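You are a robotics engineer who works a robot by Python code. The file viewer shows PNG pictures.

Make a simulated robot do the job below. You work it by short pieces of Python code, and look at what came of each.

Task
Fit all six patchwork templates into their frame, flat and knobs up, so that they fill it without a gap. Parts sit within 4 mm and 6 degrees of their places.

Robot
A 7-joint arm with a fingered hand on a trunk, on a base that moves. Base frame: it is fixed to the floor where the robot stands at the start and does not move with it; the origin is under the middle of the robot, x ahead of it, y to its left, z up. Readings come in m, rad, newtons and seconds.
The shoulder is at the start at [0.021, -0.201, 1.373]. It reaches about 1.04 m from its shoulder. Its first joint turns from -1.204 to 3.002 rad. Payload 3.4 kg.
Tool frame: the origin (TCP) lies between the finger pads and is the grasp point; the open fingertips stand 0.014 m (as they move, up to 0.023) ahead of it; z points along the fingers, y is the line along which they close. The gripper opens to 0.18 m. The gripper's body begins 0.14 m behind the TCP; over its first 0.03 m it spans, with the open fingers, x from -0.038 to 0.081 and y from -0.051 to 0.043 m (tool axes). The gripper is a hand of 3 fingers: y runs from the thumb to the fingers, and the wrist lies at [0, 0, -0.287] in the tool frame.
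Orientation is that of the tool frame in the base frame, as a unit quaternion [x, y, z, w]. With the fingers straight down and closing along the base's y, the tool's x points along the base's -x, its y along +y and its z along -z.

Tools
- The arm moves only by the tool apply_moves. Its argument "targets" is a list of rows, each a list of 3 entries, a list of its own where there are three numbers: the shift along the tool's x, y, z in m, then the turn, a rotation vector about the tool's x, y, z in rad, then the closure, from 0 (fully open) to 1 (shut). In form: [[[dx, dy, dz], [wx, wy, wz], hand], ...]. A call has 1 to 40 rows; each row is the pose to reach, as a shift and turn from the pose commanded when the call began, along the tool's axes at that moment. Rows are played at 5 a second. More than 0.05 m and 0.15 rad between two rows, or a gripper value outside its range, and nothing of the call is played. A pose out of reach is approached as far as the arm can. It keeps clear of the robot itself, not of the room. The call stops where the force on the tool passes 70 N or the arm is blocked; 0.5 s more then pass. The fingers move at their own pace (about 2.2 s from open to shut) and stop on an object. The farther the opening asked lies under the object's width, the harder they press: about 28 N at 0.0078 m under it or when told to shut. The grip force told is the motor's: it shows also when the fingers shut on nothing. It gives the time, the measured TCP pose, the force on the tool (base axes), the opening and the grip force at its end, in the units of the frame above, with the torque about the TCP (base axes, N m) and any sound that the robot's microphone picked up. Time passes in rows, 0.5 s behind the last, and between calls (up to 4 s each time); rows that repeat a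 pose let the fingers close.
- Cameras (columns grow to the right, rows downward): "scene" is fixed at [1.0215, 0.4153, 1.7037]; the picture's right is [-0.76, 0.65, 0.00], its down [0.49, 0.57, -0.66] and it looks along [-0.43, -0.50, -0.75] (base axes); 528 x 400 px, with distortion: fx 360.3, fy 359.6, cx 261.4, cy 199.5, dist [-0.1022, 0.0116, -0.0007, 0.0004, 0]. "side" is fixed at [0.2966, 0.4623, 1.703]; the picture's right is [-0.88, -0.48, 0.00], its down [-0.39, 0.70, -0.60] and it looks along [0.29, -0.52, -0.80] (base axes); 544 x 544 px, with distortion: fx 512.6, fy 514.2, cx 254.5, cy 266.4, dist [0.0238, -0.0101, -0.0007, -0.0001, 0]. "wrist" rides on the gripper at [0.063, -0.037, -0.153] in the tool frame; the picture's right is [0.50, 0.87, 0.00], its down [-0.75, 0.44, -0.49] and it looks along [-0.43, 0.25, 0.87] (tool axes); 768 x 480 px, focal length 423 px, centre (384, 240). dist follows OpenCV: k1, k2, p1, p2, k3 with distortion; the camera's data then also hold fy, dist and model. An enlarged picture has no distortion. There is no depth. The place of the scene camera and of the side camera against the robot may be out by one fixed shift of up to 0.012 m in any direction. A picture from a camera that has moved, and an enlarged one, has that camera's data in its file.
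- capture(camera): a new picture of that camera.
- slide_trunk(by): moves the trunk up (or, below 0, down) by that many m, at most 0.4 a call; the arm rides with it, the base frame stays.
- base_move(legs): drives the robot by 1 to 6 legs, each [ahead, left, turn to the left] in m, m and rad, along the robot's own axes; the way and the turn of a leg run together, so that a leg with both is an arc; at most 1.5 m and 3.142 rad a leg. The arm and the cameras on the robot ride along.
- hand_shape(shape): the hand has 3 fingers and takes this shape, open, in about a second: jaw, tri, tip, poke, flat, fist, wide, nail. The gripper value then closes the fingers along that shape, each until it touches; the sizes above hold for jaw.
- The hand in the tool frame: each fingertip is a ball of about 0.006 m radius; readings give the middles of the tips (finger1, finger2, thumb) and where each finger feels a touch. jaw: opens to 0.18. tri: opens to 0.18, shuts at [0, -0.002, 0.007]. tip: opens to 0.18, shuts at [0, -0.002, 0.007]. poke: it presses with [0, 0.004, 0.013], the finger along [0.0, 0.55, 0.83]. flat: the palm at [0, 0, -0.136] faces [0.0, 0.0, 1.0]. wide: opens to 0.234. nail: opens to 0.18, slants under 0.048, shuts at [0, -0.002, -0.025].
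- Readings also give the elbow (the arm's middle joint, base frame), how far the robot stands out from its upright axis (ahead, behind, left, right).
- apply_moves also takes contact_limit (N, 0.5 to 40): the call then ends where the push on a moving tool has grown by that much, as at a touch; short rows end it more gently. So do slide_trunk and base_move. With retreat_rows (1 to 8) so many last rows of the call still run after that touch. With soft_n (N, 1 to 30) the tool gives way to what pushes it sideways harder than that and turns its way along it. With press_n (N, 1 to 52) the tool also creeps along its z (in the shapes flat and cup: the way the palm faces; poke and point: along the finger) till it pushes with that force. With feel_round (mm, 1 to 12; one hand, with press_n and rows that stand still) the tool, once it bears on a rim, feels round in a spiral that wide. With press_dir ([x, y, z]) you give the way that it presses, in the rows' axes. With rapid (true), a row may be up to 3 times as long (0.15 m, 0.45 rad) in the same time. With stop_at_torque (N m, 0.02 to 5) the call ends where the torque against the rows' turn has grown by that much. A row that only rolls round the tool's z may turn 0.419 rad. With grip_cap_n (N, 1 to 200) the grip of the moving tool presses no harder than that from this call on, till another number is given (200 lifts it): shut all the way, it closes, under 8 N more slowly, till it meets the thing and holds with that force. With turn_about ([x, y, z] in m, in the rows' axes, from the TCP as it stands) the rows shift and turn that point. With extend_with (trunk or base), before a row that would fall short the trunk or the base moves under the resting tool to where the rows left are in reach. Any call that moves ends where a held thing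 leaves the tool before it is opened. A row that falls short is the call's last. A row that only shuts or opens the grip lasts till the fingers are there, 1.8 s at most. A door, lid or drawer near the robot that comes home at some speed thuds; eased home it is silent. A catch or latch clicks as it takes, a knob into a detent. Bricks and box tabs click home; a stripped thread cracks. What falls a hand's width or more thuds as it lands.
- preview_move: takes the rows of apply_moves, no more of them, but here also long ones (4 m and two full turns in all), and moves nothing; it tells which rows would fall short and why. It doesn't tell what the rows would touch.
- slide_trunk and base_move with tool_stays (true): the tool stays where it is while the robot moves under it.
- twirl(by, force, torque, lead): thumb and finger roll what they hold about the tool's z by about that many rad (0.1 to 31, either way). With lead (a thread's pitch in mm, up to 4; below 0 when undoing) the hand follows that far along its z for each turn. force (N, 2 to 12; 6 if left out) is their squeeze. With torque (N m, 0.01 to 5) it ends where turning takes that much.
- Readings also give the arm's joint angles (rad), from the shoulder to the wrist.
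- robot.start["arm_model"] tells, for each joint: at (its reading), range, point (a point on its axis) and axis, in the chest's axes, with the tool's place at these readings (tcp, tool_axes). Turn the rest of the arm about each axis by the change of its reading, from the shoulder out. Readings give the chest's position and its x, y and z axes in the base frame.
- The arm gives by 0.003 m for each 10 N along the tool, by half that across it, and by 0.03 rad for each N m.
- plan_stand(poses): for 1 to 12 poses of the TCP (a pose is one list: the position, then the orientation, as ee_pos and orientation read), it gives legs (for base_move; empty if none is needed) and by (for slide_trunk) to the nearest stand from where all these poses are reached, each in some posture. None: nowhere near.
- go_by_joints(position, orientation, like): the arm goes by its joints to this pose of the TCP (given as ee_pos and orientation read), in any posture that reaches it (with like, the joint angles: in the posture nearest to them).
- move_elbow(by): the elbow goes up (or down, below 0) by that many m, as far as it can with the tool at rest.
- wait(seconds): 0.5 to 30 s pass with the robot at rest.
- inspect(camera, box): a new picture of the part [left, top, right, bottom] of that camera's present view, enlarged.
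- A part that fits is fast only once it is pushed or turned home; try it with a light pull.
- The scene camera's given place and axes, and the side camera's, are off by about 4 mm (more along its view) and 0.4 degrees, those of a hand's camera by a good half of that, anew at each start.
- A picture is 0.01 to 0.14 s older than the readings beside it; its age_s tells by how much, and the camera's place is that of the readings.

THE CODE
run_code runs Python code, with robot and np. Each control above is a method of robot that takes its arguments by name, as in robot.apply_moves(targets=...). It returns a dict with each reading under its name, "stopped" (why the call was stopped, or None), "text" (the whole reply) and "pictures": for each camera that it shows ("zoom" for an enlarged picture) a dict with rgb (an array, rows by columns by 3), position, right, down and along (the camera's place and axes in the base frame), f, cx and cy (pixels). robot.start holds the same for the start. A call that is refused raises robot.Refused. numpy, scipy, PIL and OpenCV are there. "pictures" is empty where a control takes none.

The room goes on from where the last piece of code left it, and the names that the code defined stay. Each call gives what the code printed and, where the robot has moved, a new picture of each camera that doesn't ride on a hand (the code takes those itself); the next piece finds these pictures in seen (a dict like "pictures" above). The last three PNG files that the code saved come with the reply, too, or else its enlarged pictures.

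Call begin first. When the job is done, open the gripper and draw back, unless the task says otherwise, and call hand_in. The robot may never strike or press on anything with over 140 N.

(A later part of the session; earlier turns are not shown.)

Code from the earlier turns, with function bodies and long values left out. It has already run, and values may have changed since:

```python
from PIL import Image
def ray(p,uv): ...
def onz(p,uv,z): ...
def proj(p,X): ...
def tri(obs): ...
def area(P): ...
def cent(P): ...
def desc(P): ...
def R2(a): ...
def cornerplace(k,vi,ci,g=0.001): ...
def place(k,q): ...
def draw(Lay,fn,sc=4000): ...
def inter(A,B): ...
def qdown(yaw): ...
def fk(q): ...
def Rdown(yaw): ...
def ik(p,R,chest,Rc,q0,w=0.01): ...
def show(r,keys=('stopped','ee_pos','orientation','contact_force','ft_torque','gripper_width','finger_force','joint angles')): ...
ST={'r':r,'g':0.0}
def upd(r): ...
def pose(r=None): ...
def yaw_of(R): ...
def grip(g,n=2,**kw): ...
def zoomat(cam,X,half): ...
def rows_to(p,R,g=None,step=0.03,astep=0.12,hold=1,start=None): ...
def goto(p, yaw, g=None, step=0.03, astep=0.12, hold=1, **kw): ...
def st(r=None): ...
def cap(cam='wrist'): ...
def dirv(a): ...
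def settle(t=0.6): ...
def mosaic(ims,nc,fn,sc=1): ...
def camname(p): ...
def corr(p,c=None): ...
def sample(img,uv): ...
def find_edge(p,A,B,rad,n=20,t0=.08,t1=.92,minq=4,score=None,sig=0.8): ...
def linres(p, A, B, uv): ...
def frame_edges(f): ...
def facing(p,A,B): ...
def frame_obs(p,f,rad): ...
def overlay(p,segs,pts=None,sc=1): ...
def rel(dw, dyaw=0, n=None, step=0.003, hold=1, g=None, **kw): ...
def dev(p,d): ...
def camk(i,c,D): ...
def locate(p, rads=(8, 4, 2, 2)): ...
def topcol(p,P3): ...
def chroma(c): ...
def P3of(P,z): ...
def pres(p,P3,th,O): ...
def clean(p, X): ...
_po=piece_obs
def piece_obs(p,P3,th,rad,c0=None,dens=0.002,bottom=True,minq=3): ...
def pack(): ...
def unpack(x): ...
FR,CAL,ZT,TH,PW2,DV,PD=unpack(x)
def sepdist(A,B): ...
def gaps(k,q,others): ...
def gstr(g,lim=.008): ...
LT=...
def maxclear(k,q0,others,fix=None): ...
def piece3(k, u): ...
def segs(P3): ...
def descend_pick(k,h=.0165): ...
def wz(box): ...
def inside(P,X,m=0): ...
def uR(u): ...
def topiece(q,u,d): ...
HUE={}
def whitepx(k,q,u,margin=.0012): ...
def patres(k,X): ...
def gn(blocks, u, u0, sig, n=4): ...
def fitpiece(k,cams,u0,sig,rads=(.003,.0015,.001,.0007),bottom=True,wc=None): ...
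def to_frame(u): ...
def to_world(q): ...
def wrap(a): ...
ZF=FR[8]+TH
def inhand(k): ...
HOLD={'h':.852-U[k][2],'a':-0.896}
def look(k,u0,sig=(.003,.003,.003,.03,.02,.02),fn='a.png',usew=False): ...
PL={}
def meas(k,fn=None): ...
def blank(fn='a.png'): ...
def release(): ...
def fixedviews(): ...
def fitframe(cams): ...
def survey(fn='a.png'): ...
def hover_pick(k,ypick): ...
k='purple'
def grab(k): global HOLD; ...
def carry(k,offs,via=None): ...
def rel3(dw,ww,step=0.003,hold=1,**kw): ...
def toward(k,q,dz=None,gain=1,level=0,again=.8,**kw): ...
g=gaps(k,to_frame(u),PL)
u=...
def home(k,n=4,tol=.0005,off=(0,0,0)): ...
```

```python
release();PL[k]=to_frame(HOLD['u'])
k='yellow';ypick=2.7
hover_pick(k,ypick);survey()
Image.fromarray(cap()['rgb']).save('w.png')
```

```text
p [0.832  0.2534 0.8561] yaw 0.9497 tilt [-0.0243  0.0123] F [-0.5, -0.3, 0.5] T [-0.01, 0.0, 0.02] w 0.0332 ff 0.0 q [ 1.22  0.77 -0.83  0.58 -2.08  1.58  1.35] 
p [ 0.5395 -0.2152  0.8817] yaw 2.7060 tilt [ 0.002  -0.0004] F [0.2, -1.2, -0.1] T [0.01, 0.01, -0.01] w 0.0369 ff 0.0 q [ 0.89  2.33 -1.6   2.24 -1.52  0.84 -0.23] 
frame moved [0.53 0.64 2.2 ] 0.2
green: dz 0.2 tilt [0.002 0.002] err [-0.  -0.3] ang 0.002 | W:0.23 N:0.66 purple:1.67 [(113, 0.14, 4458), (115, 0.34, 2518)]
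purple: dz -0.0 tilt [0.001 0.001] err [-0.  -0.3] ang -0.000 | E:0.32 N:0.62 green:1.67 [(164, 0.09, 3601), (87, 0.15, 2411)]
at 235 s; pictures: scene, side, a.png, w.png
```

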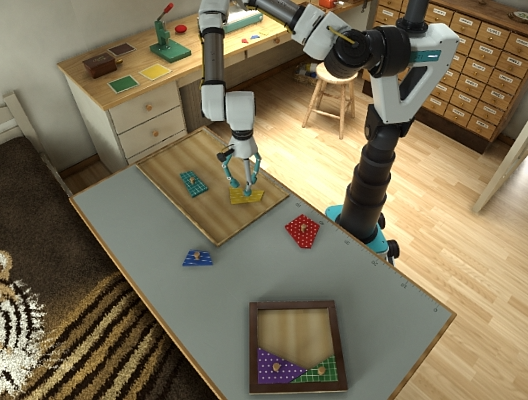

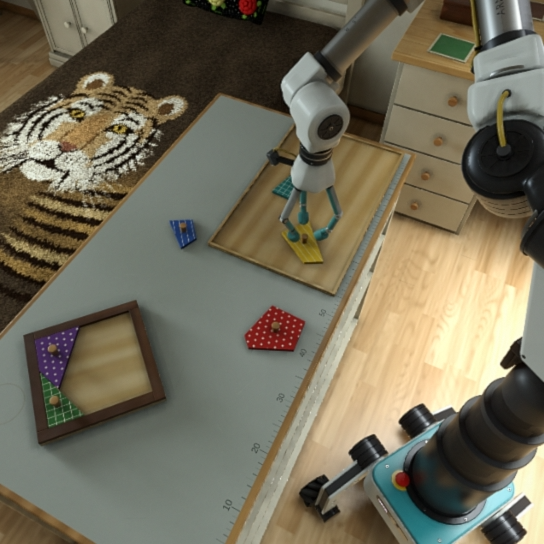

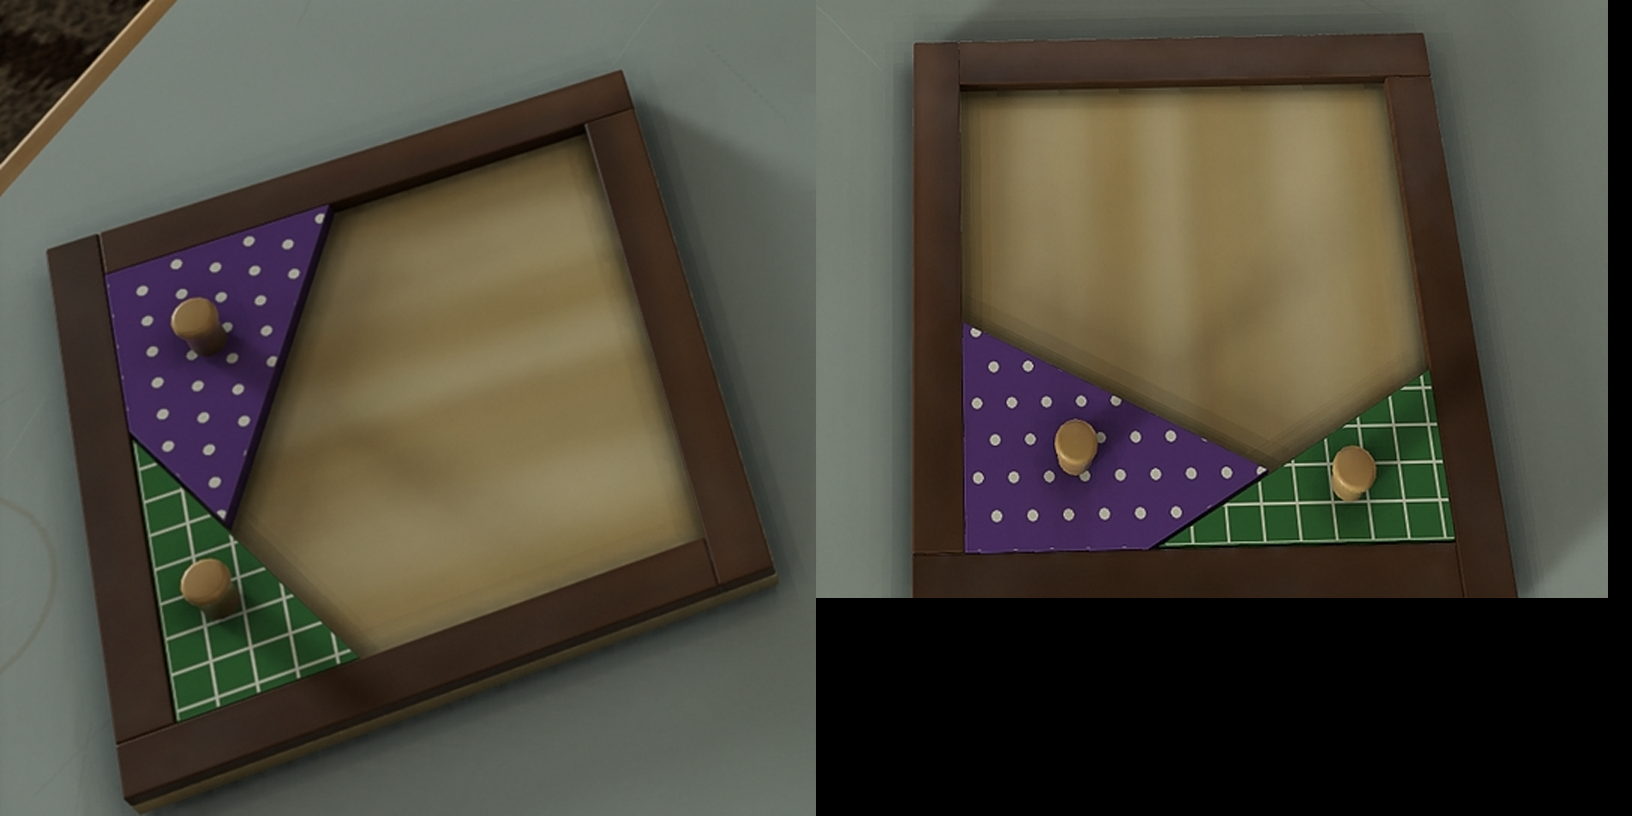

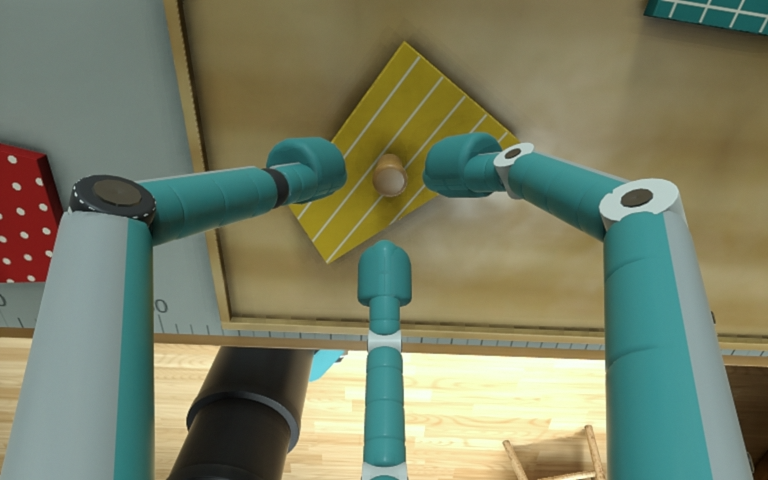

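```python
LT['yellow']=cornerplace('yellow',0,1,.0006);LT['teal']=cornerplace('teal',1,0,.0006)
descend_pick(k);grab(k)
OFF=np.array([-.010,.003,0]);print(gstr(gaps(k,LT[k]+OFF,PL),.02))
carry(k,OFF[:2]);u=meas(k,'a.png')
```

```text
p [ 0.5381 -0.2168  0.8535] yaw 2.7060 tilt [ 0.002  -0.0004] F [0.2, 0.1, 0.1] T [0.02, 0.01, 0.0] w 0.0369 ff 0.1 q [ 0.88  2.27 -1.66  2.22 -1.58  0.78 -0.18] 
off [-1.8165  1.0285 -0.0196]
0.011 [[0.0056, 0.0041, 0.0061], [-0.0054, 0.0032, 0.0067], [-0.0003, -0.0059, 0.0061]]
p [ 0.5397 -0.217   0.8802] yaw 2.7060 tilt [ 0.002  -0.0004] F [-0.3, 0.7, -0.2] T [0.0, -0.01, -0.03] w 0.011 ff 13.8 q [ 0.9   2.33 -1.61  2.23 -1.52  0.83 -0.23] 
in hand [-0.0001 -0.0017 -0.0159  0.0243  0.0308 -0.0207] [(31, 0.21, 2047)]
E:10.60 S:3.52 purple:3.99
target [ 0.7688  0.1757 -1.6915] 0.9902494432814177
p [0.7666 0.1743 0.9182] yaw 0.9899 tilt [-0.0011  0.0062] F [0.1, -0.7, -0.1] T [0.0, 0.0, 0.0] w 0.011 ff 14.0 q [ 1.    1.09 -0.74  1.23 -1.92  1.73  1.61] 
p [0.7703 0.1753 0.8702] yaw 0.9917 tilt [ 0.0037 -0.0026] F [0.2, -0.1, -0.1] T [0.0, 0.01, 0.03] w 0.011 ff 14.4 q [ 0.94  1.06 -0.76  1.19 -1.94  1.65  1.59] 
yellow: dz 14.4 tilt [-0.014 -0.011] err [-8.2  2. ] ang 0.027 | E:7.53 S:1.43 purple:3.96 | [(153, 0.03, 3287), (0, None, 1750)] F [0.13, -0.47, -0.42] d [ -0.7  -1.5 -15.5]
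at 255 s; pictures: scene, side, w.png, a.png
```

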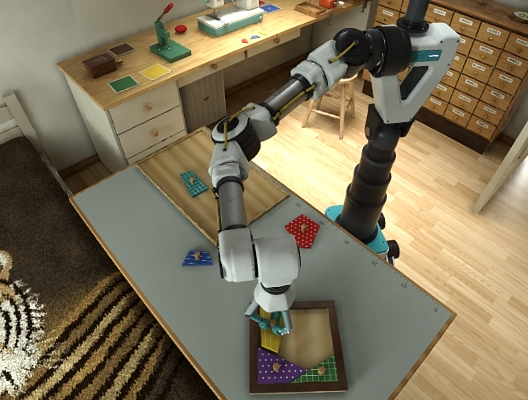

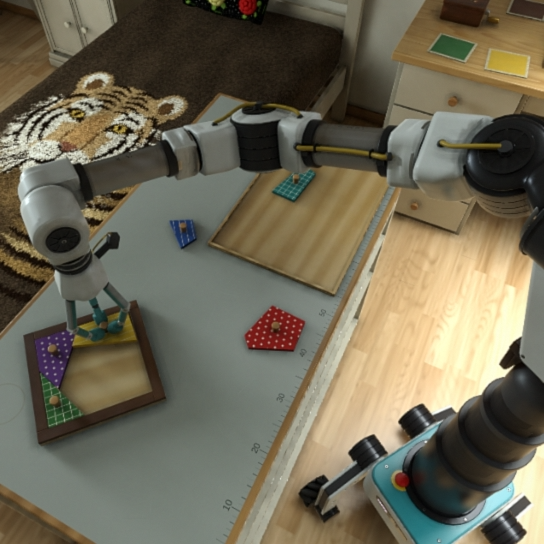

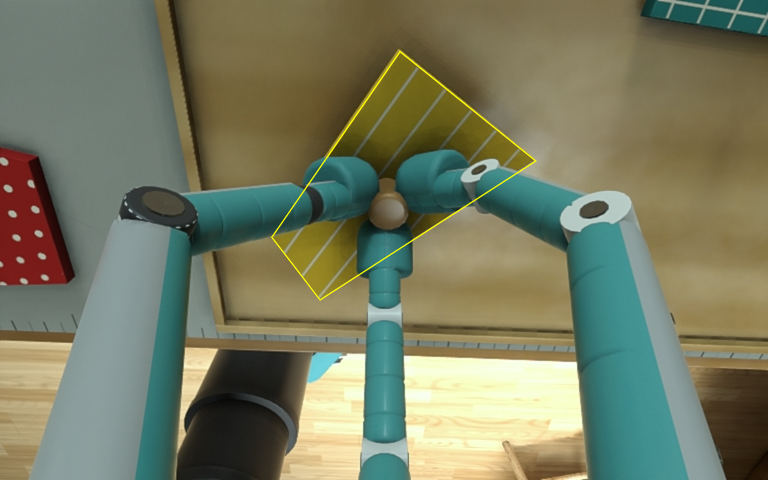

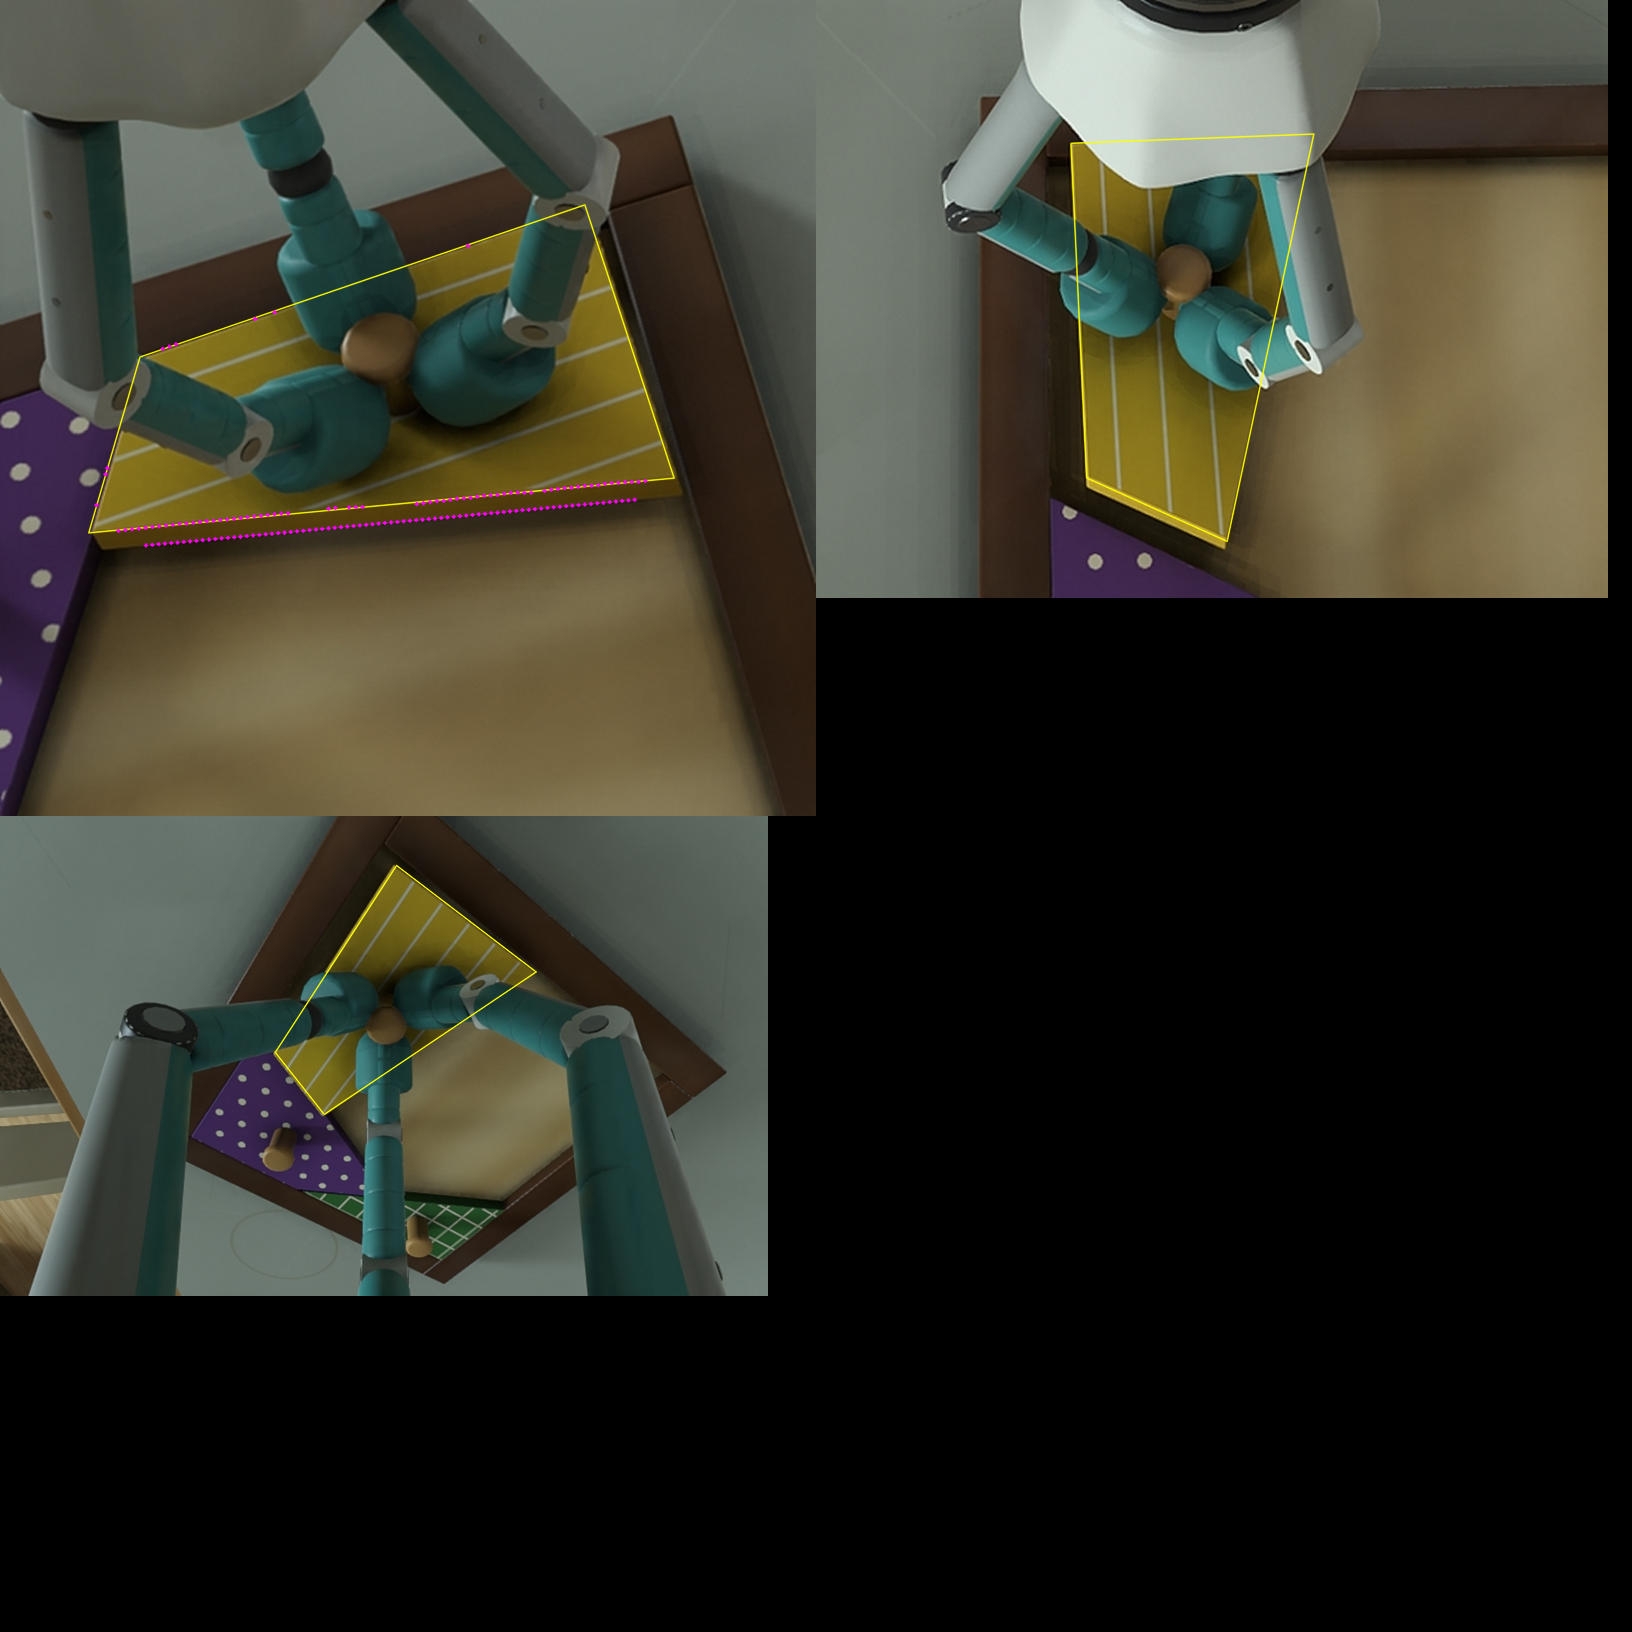

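```python
u=HOLD['u'];q=corr(zoomat('scene',u[:3],44));P3=piece3(k,u);c0=topcol(q,P3);print(c0)
rs=np.random.RandomState(0);cs=sample(q['fl'],proj(q,rs.dirichlet(np.ones(len(P3))*.5,600)@P3));ok=np.linalg.norm(chroma(cs)-HUE[k],axis=1)<.16;print(ok.sum(),np.median(cs[ok],0));c0=np.median(cs[ok],0)
print([(o[0],o[1],len(o[2]),round(o[3],2)) for o in _po(q,P3,TH,2,c0,.0015)])
print([(o[0],o[1],len(o[2])) for o in piece_obs(q,P3,TH,2,c0,.0015)])
print([round(facing(q,P3[i],P3[(i+1)%4]),2) for i in range(4)])
Image.fromarray((clean(q,u[:3])*255).astype(np.uint8)).save('a.png')
```

```text
[75.359  78.891  37.6806]
294 [126.8109 109.0295  25.8916]
[(0, 'top', 27, np.float64(0.02)), (1, 'top', 5, np.float64(0.32)), (1, 'bot', 27, np.float64(0.32))]
[]
[np.float64(0.02), np.float64(0.32), np.float64(0.04), np.float64(-0.46)]
at 255 s; pictures: a.png
```

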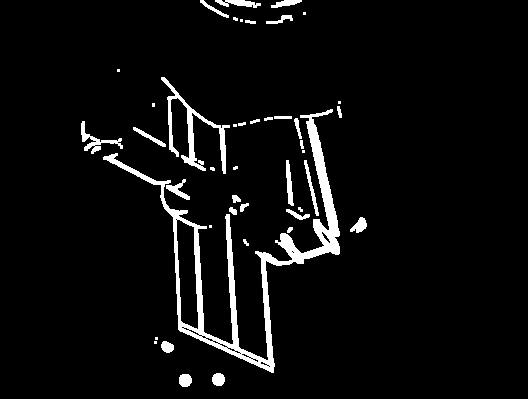

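```python
_po2=piece_obs
def piece_obs(p,P3,th,rad,c0=None,dens=0.002,bottom=True,minq=3):
    if c0 is not None and np.linalg.norm(chroma(c0)-HUE['yellow'])<.17: return _po(p,P3,th,rad,c0,dens,bottom,minq)
    return _po2(p,P3,th,rad,c0,dens,bottom,minq)
def insert(k,OFF,need=.002):
    for i in range(4):
        toward(k,LT[k]+OFF,.011,level=.7 if i==0 else 0,gain=1 if i==0 else .8);u=meas(k)
        if min(gaps(k,to_frame(u),PL).values())>need and abs(wrap(to_frame(u)[2]-LT[k][2]))<.012: break
    else: print('not aligned');return False
    toward(k,LT[k]+OFF,.0015,gain=.5,step=.0015,contact_limit=3);u=meas(k)
    return u[2]-ZF<.004
u=meas(k)
if insert(k,OFF):
    toward(k,LT[k]+[-.0005,.0005,0],.001,step=.001,contact_limit=2.5);u=meas(k,'a.png')
```

```text
yellow: dz 14.5 tilt [-0.013 -0.011] err [-8.3  1.8] ang 0.028 | E:7.60 S:1.14 purple:4.24 | [(185, 0.08, 3275), (77, 0.3, 1796)] F [0.13, -0.47, -0.42] d [ -1.   -1.6 -15.4]
yellow: dz 11.7 tilt [-0.009  0.003] err [-9.9  2.1] ang -0.000 | S:2.64 purple:4.75 | [(199, 0.14, 3307), (90, 0.18, 1707)] F [-0.02, -0.34, -0.1] d [  0.2  -0.7 -15.9]
yellow: dz 0.8 tilt [-0.013 -0.007] err [-10.5   3. ] ang -0.009 | S:3.34 purple:3.88 | [(204, 0.11, 3248), (78, 0.12, 1651)] F [-0.18, -0.07, -0.04] d [ -1.5  -1.2 -14. ]
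yellow: dz 1.3 tilt [-0.01  -0.011] err [-0.1  1. ] ang -0.001 | E:0.68 S:1.53 purple:1.40 | [(201, 0.23, 3230), (88, 0.16, 1693)] F [0.0, 0.31, -0.25] d [ -1.7   0.3 -15. ]
at 262 s; pictures: scene, side, a.png
```

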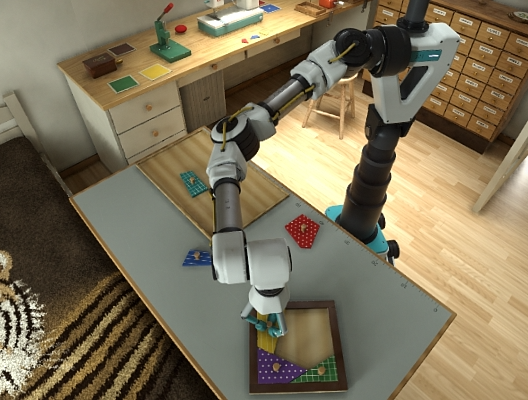

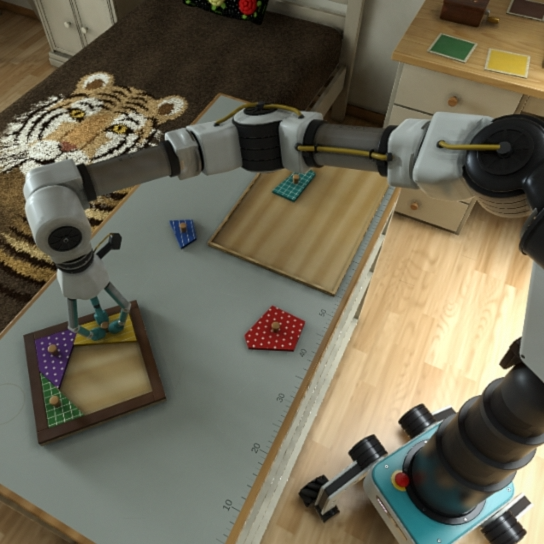

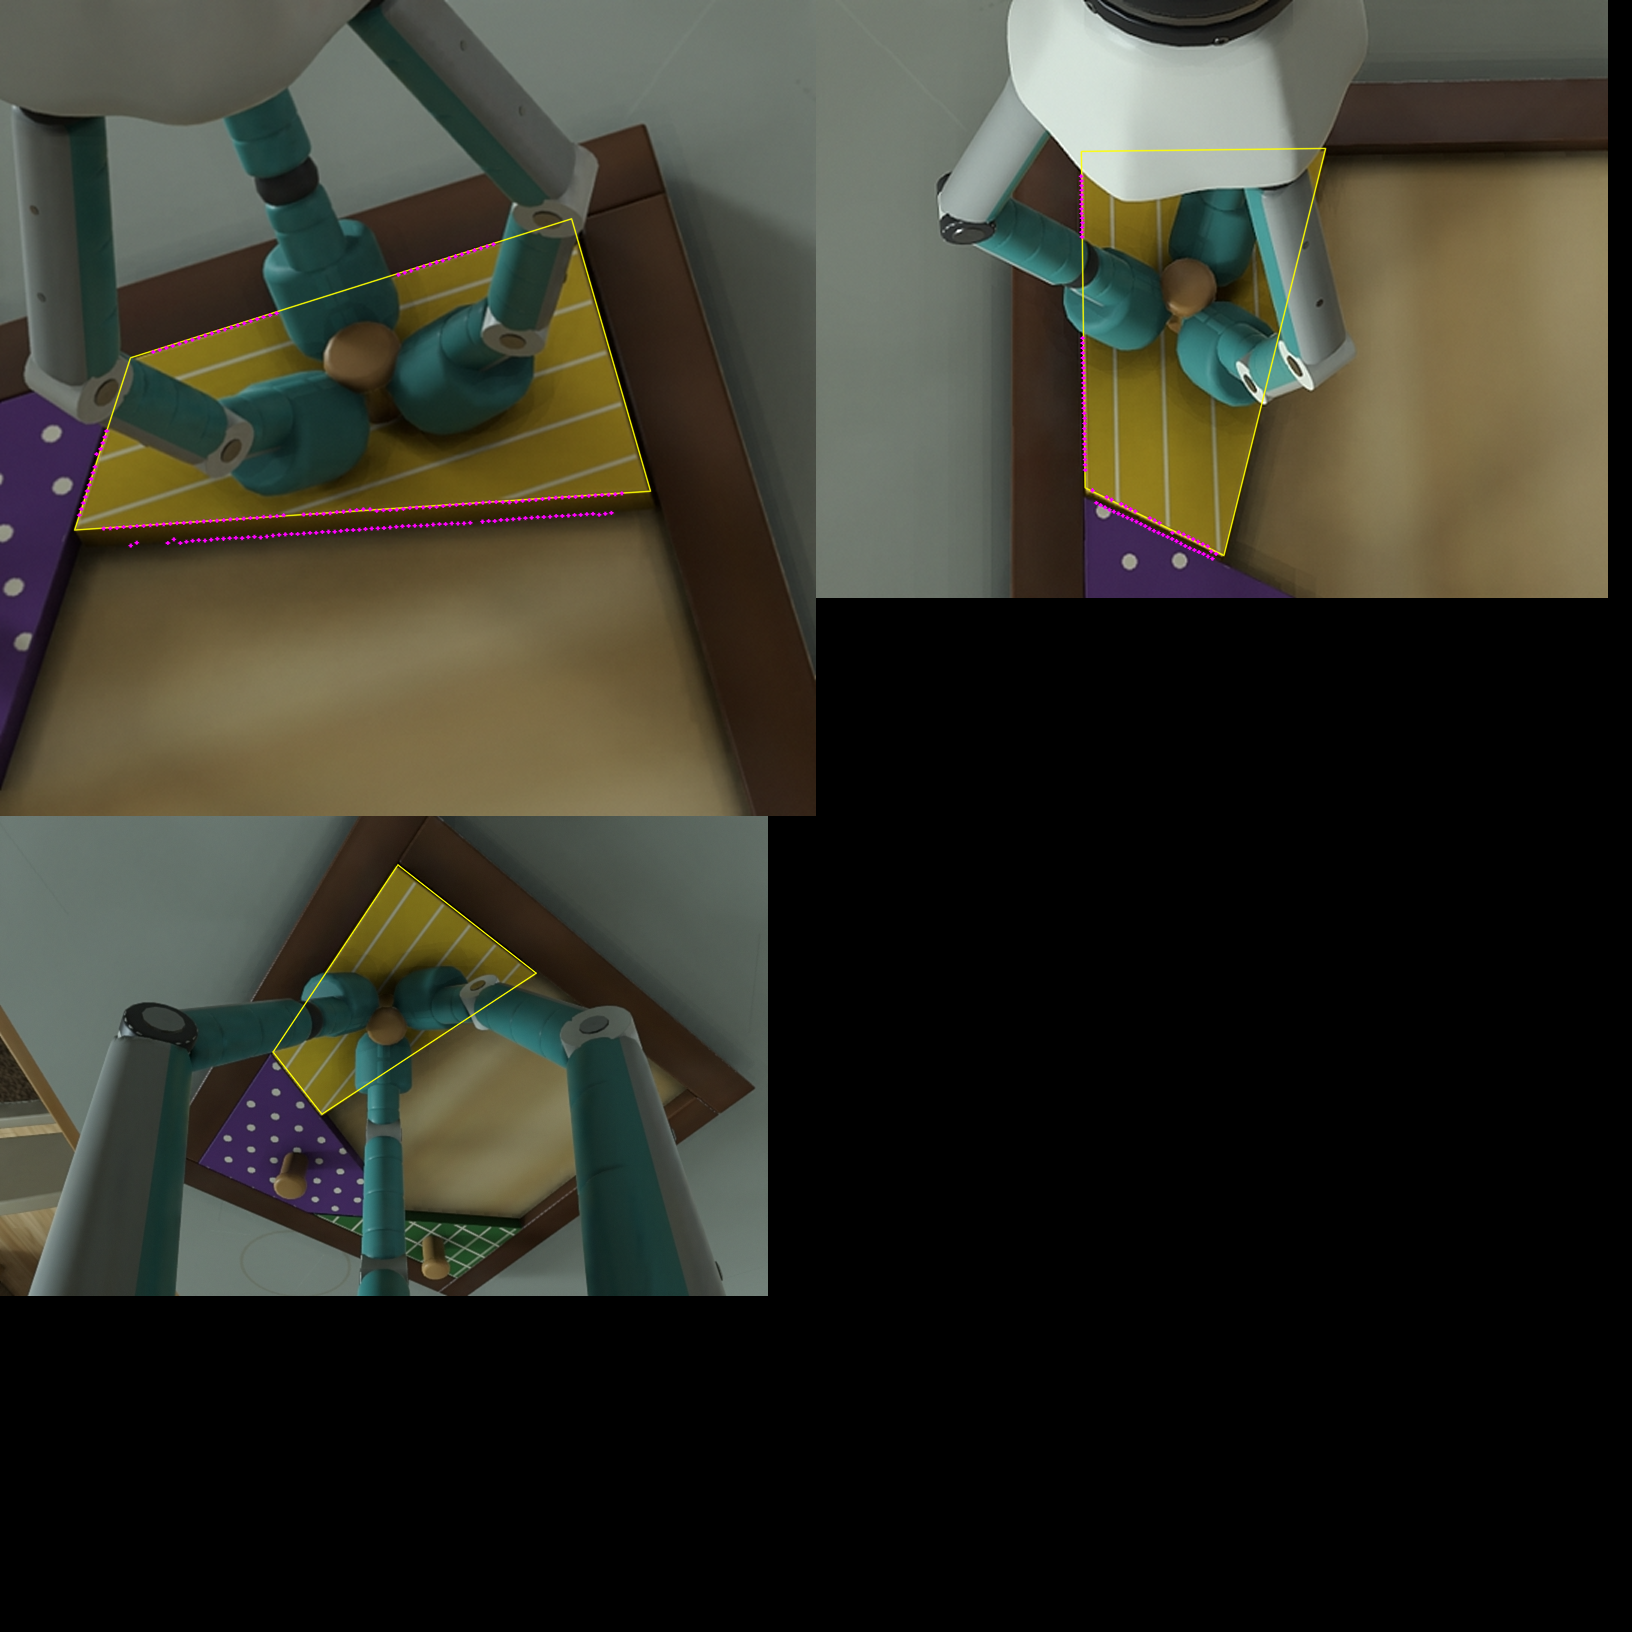

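```python
def home(k,n=4,tol=.0005,off=np.zeros(3)):
    for i in range(n):
        u=HOLD['u'];e=to_frame(u)-LT[k]-off;Fm=np.array(ST['r'].get('mean force',[0,0,0]))
        if np.linalg.norm(Fm[:2])>1.3: print('touch, frame axes',R2(-FR[2])@Fm[:2]);break
        if np.abs(e[:2]).max()<tol and u[2]-ZF<.0014 and abs(wrap(e[2]))<.008: break
        toward(k,LT[k]+off,.0004,step=.0007,contact_limit=2.5);meas(k)
    blank()
home(k)
```

```text
yellow: dz 0.2 tilt [-0.005 -0.004] err [-0.3  0.8] ang -0.002 | E:0.82 S:1.34 purple:1.61 | [(207, 0.16, 3208), (93, 0.06, 1716)] F [0.1, 0.27, 0.17] d [ -0.8   0.  -16.1]
yellow: dz 0.5 tilt [-0.005 -0.   ] err [0.4 0.2] ang -0.001 | E:0.13 S:0.79 purple:1.83 | [(207, 0.15, 3221), (94, 0.1, 1670)] F [-0.38, 0.37, -0.42] d [ -1.6   0.5 -15.8]
at 265 s; pictures: scene, side, a.png
```

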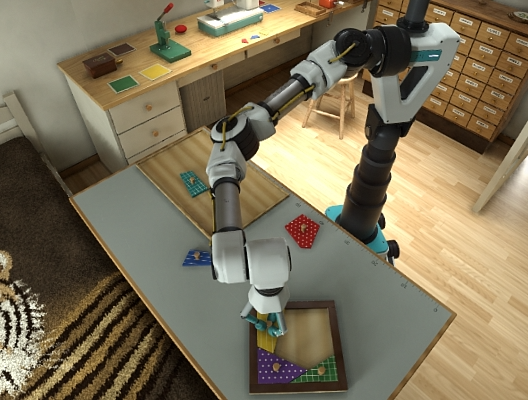

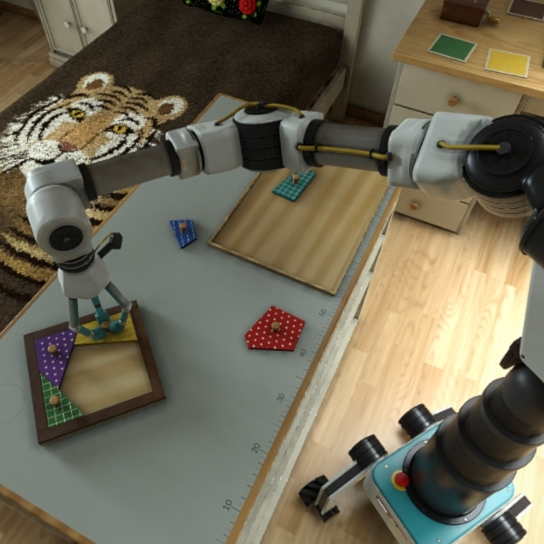

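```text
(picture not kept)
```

```python
release();PL[k]=to_frame(HOLD['u'])
k='teal';ypick=0.1
hover_pick(k,ypick);survey()
Image.fromarray(cap()['rgb']).save('w.png')
```

```text
p [0.7768 0.1663 0.8566] yaw 0.9738 tilt [-0.0056  0.0106] F [0.0, 0.4, -0.3] T [-0.04, -0.04, -0.01] w 0.0343 ff 0.1 q [ 0.91  1.08 -0.75  1.16 -1.92  1.61  1.58] 
p [ 0.6401 -0.3742  0.8821] yaw 0.1000 tilt [ 0.0061 -0.0017] F [-0.7, -0.4, -0.3] T [0.01, 0.01, 0.0] w 0.0381 ff 0.1 q [ 0.94  2.39 -1.81  1.77 -1.13  0.82  1.65] 
frame moved [ 0.   -0.   -0.04] 0.21
green: dz 0.2 tilt [0.002 0.002] err [-0.  -0.3] ang 0.002 | W:0.23 N:0.66 purple:1.67 [(105, 0.13, 4456), (113, 0.34, 2522)]
purple: dz -0.0 tilt [0.001 0.   ] err [-0.  -0.3] ang -0.000 | E:0.32 N:0.62 green:1.67 yellow:1.90 [(166, 0.09, 3603), (100, 0.18, 2407)]
yellow: dz 0.3 tilt [0.001 0.002] err [0.4 0.2] ang -0.001 | E:0.13 S:0.72 purple:1.90 [(160, 0.16, 5358), (131, 0.07, 3117)]
at 279 s; pictures: scene, side, a.png, w.png
```

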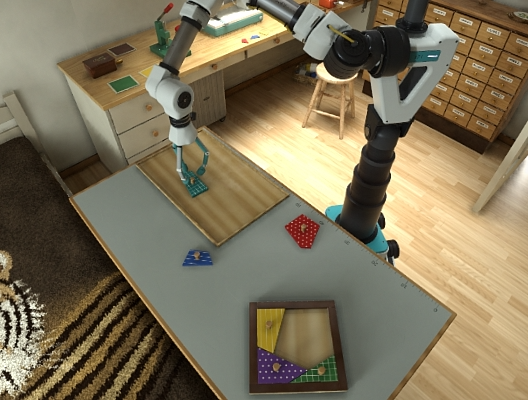

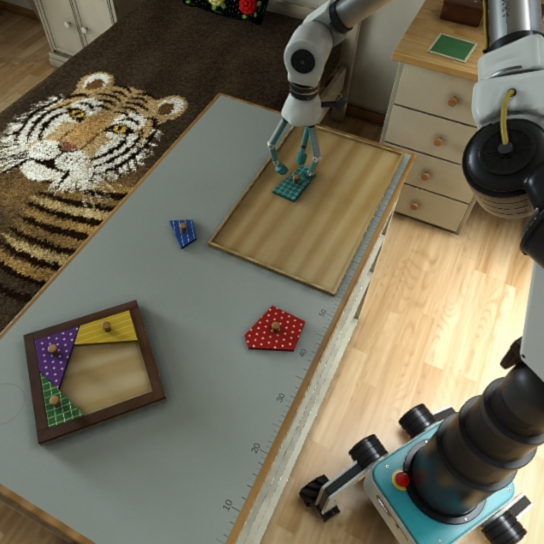

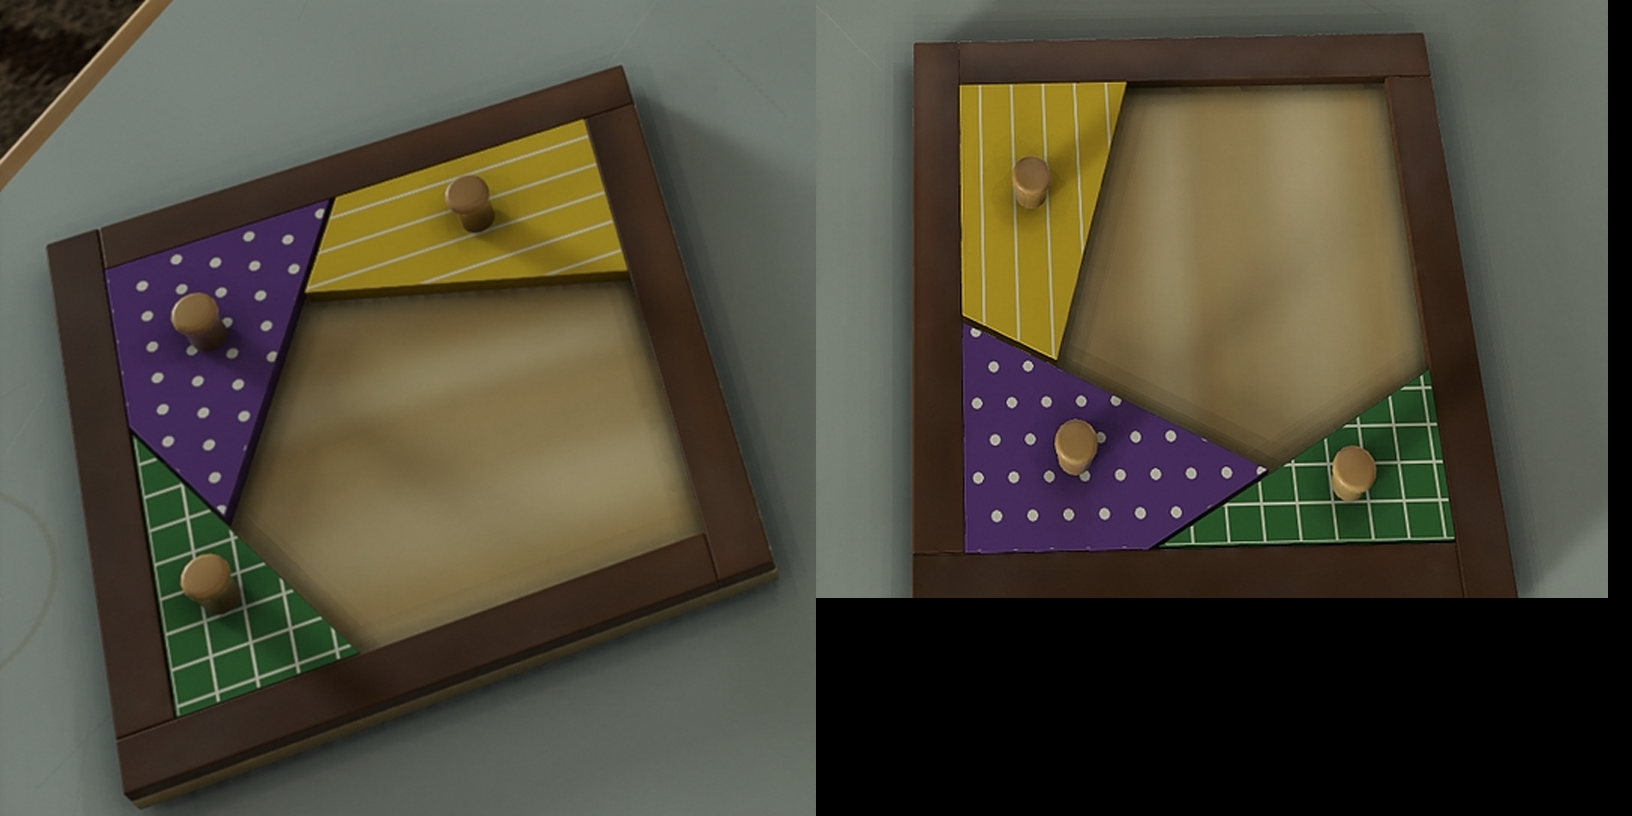

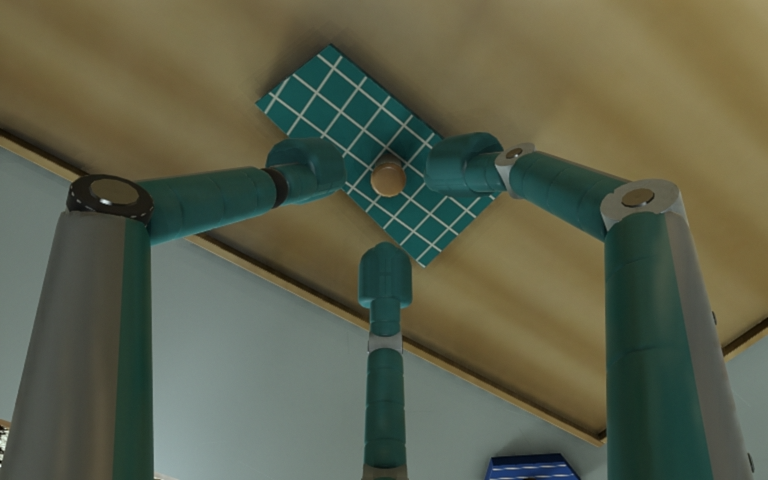

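```python
descend_pick(k);grab(k)
OFF=np.array([.003,.016,0]);print(gstr(gaps(k,LT[k]+OFF,PL),.02))
carry(k,OFF[:2]);u=meas(k,'a.png')
```

```text
p [ 0.6358 -0.3741  0.8538] yaw 0.1000 tilt [ 0.0061 -0.0017] F [0.6, -0.3, -0.1] T [0.02, 0.0, 0.01] w 0.0381 ff 0.0 q [ 0.95  2.34 -1.87  1.76 -1.14  0.75  1.66] 
off [-1.5705 -0.0398  0.2804]
0.0093 [[0.0058, 0.0051, 0.007], [-0.0069, 0.0052, 0.0068], [0.0001, -0.0037, 0.0064]]
p [ 0.6359 -0.3742  0.8779] yaw 0.1000 tilt [ 0.0061 -0.0017] F [0.7, -0.2, 0.3] T [0.0, 0.02, 0.0] w 0.0096 ff 14.4 q [ 0.94  2.38 -1.83  1.78 -1.14  0.8   1.66] 
in hand [ 0.      0.0019 -0.0159 -0.0101 -0.0472  0.0007] [(93, 0.16, 3630)]
W:3.54 S:16.60 yellow:3.91
target [0.698  0.2237 0.9314] 1.0415689897363185
p [0.6972 0.2201 0.916 ] yaw 1.0400 tilt [0.0005 0.0072] F [0.2, 0.0, -1.4] T [-0.01, 0.02, 0.0] w 0.008 ff 14.1 q [ 0.97  1.   -0.71  1.37 -1.96  1.79  1.74] 
p [0.6993 0.2252 0.8699] yaw 1.0428 tilt [-0.0032 -0.0065] F [0.0, -0.4, -0.4] T [0.03, -0.03, 0.0] w 0.008 ff 13.8 q [ 0.93  0.97 -0.74  1.32 -1.99  1.72  1.72] 
teal: dz 14.1 tilt [-0.026 -0.004] err [-0.4 16.1] ang -0.000 | W:0.16 yellow:7.15 | [(88, 0.13, 6621), (100, 0.55, 2884)] F [0.34, -0.37, -0.62] d [ -3.8   0.7 -15.5]
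at 301 s; pictures: scene, side, w.png, a.png
```

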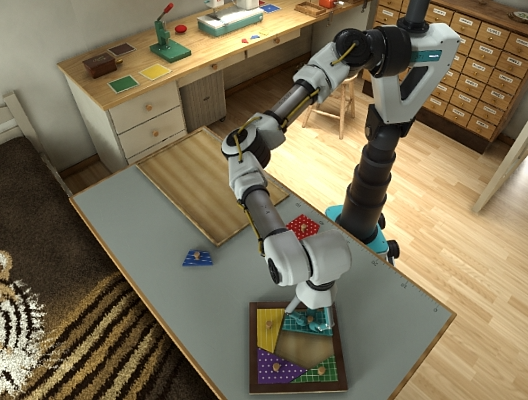

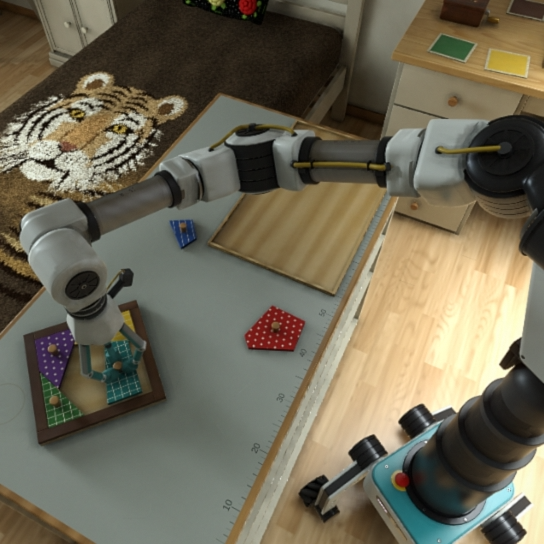

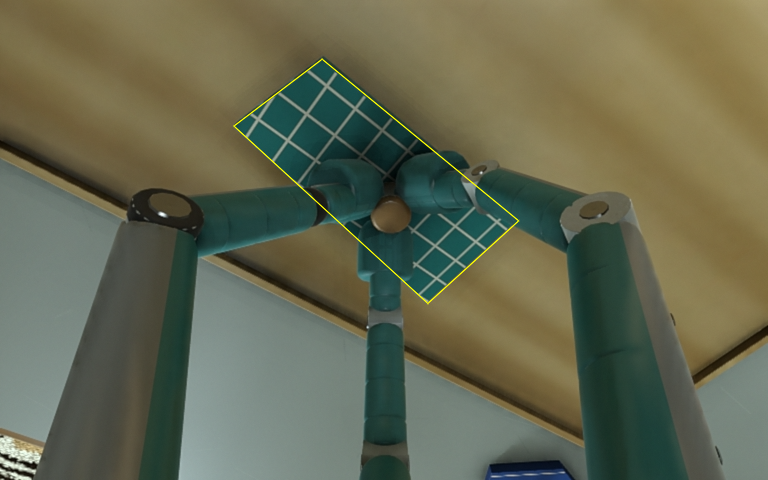

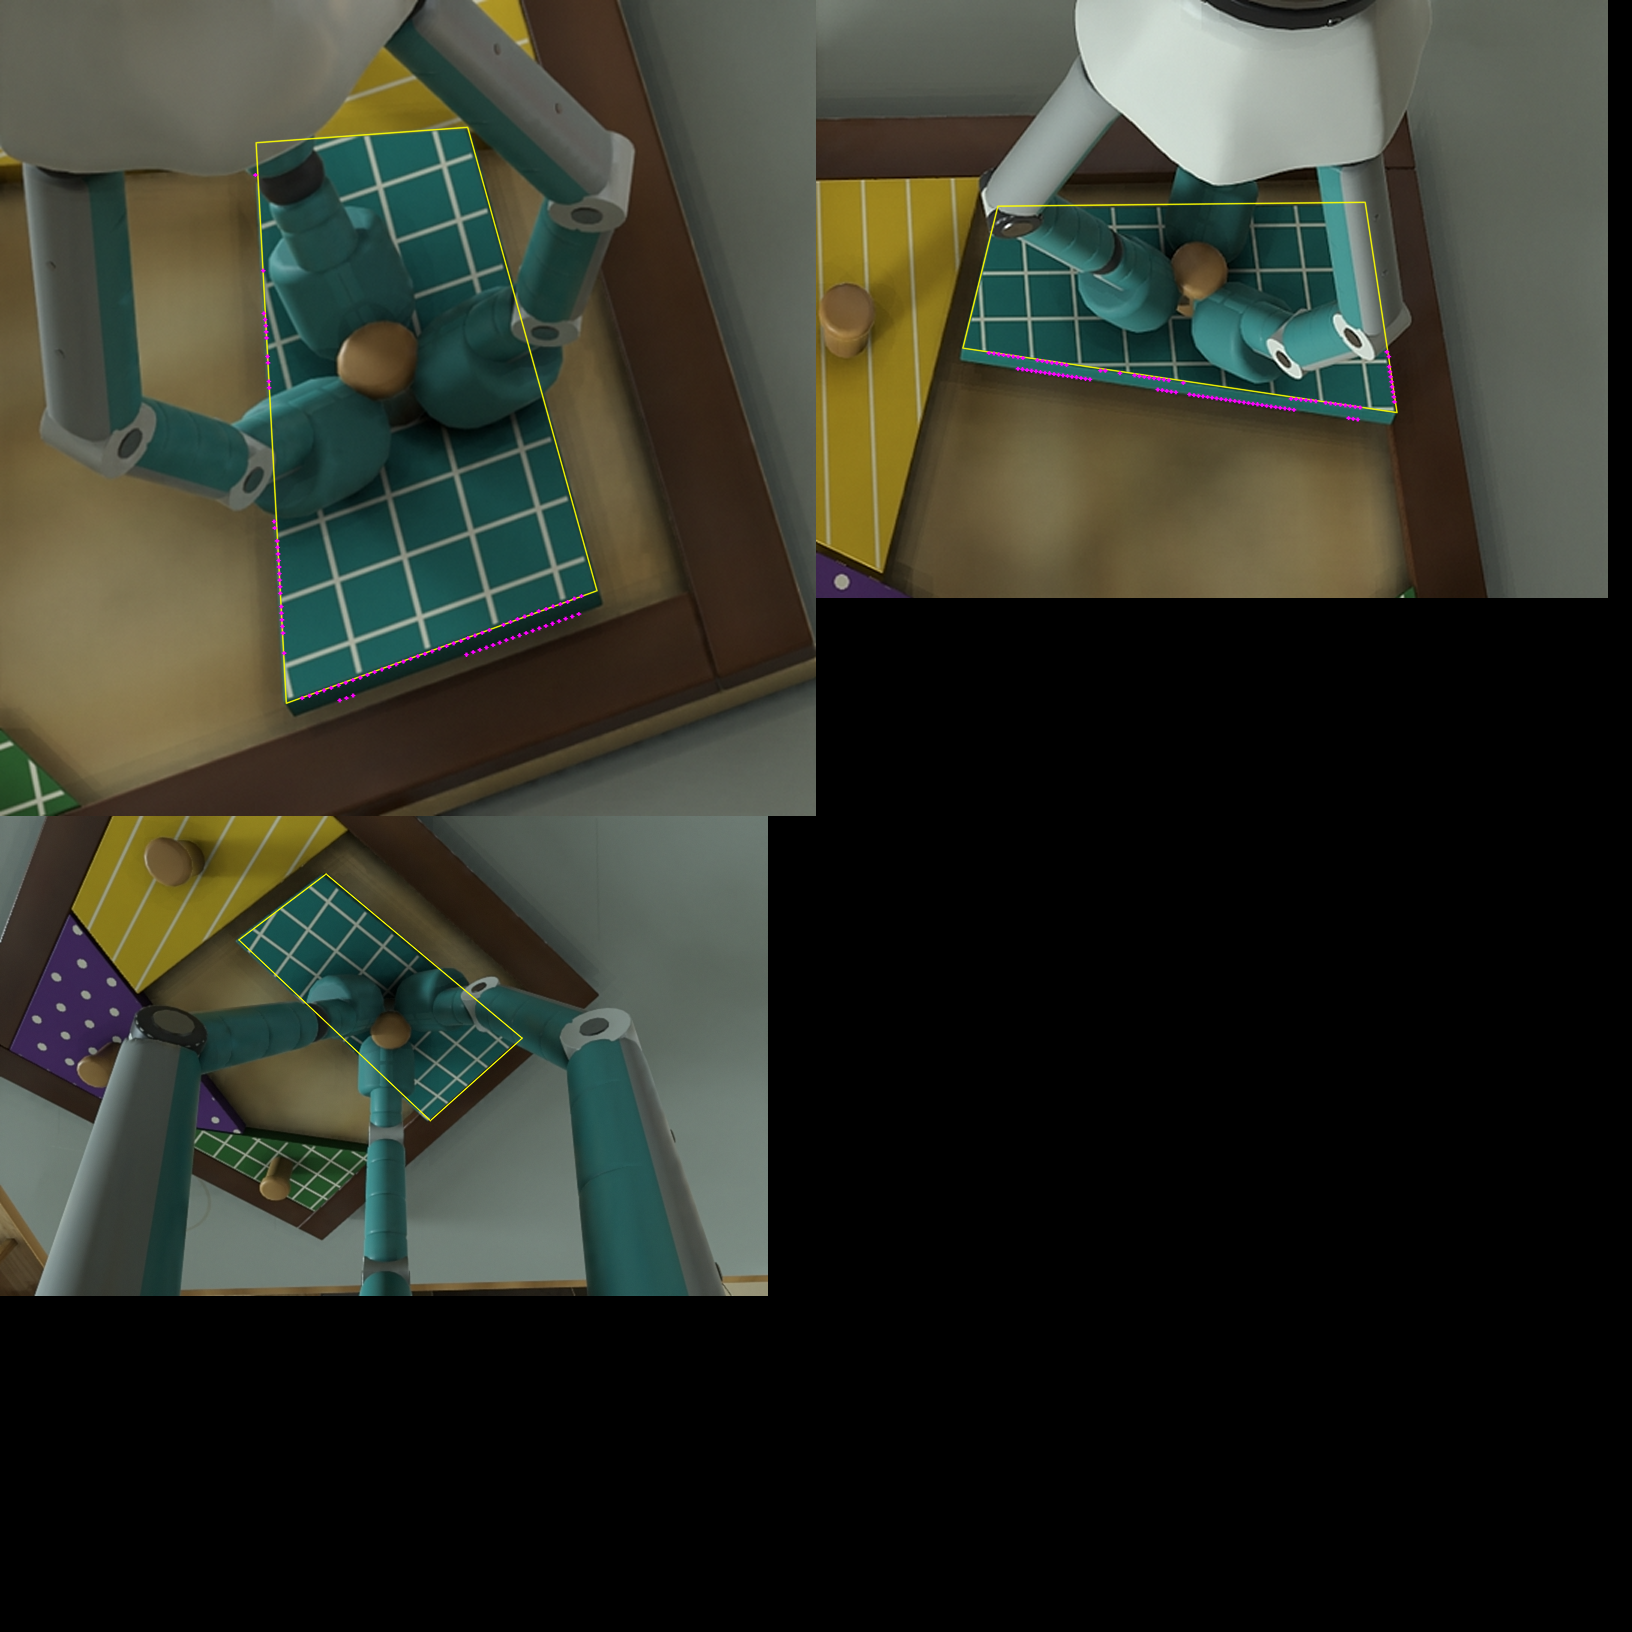

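```python
if insert(k,OFF,need=.0025):
    toward(k,LT[k]+[.001,.004,0],.001,step=.001,contact_limit=2.5);u=meas(k)
    toward(k,LT[k]+[.0002,.0003,0],.0007,step=.001,contact_limit=2.5);u=meas(k)
    home(k,n=3)
u=meas(k,'a.png')
```

```text
teal: dz 10.5 tilt [-0.012 -0.003] err [ 2.6 16.9] ang -0.000 | W:3.19 yellow:4.49 | [(102, 0.12, 6576), (134, 0.49, 2797)] F [-0.06, -0.11, -0.42] d [ -3.7   1.1 -14.7]
teal: dz 1.4 tilt [-0.017  0.003] err [ 3.1 16.2] ang 0.002 | W:3.60 yellow:3.88 | [(119, 0.11, 6515), (72, 0.3, 2702)] F [0.09, 0.25, -0.41] d [ -3.4   0.6 -15.7]
teal: dz 2.1 tilt [-0.015 -0.   ] err [0.9 3.1] ang 0.011 | W:1.09 S:3.15 yellow:2.13 | [(89, 0.09, 6502), (117, 0.33, 2739)] F [-0.02, -0.03, -0.28] d [ -3.5   0.7 -16.6]
teal: dz 1.0 tilt [-0.013  0.003] err [0.9 0.6] ang 0.003 | W:1.32 S:1.08 yellow:1.52 | [(85, 0.11, 6473), (99, 0.32, 2704)] F [0.01, -0.03, -0.36] d [ -3.8   2.5 -16.1]
teal: dz 0.4 tilt [-0.003  0.003] err [-0.3 -0. ] ang -0.007 | W:0.08 S:0.18 yellow:2.21 | [(91, 0.07, 6484), (156, 0.52, 2788)] F [0.17, -0.03, -0.09] d [ -3.1   1.2 -15.3]
teal: dz 0.5 tilt [-0.002  0.002] err [-0.3 -0.1] ang -0.007 | W:0.08 S:0.17 yellow:2.21 | [(89, 0.07, 6461), (92, 0.28, 2706)] F [0.17, -0.03, -0.09] d [ -3.1   1.1 -15.2]
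at 312 s; pictures: scene, side, a.png
```

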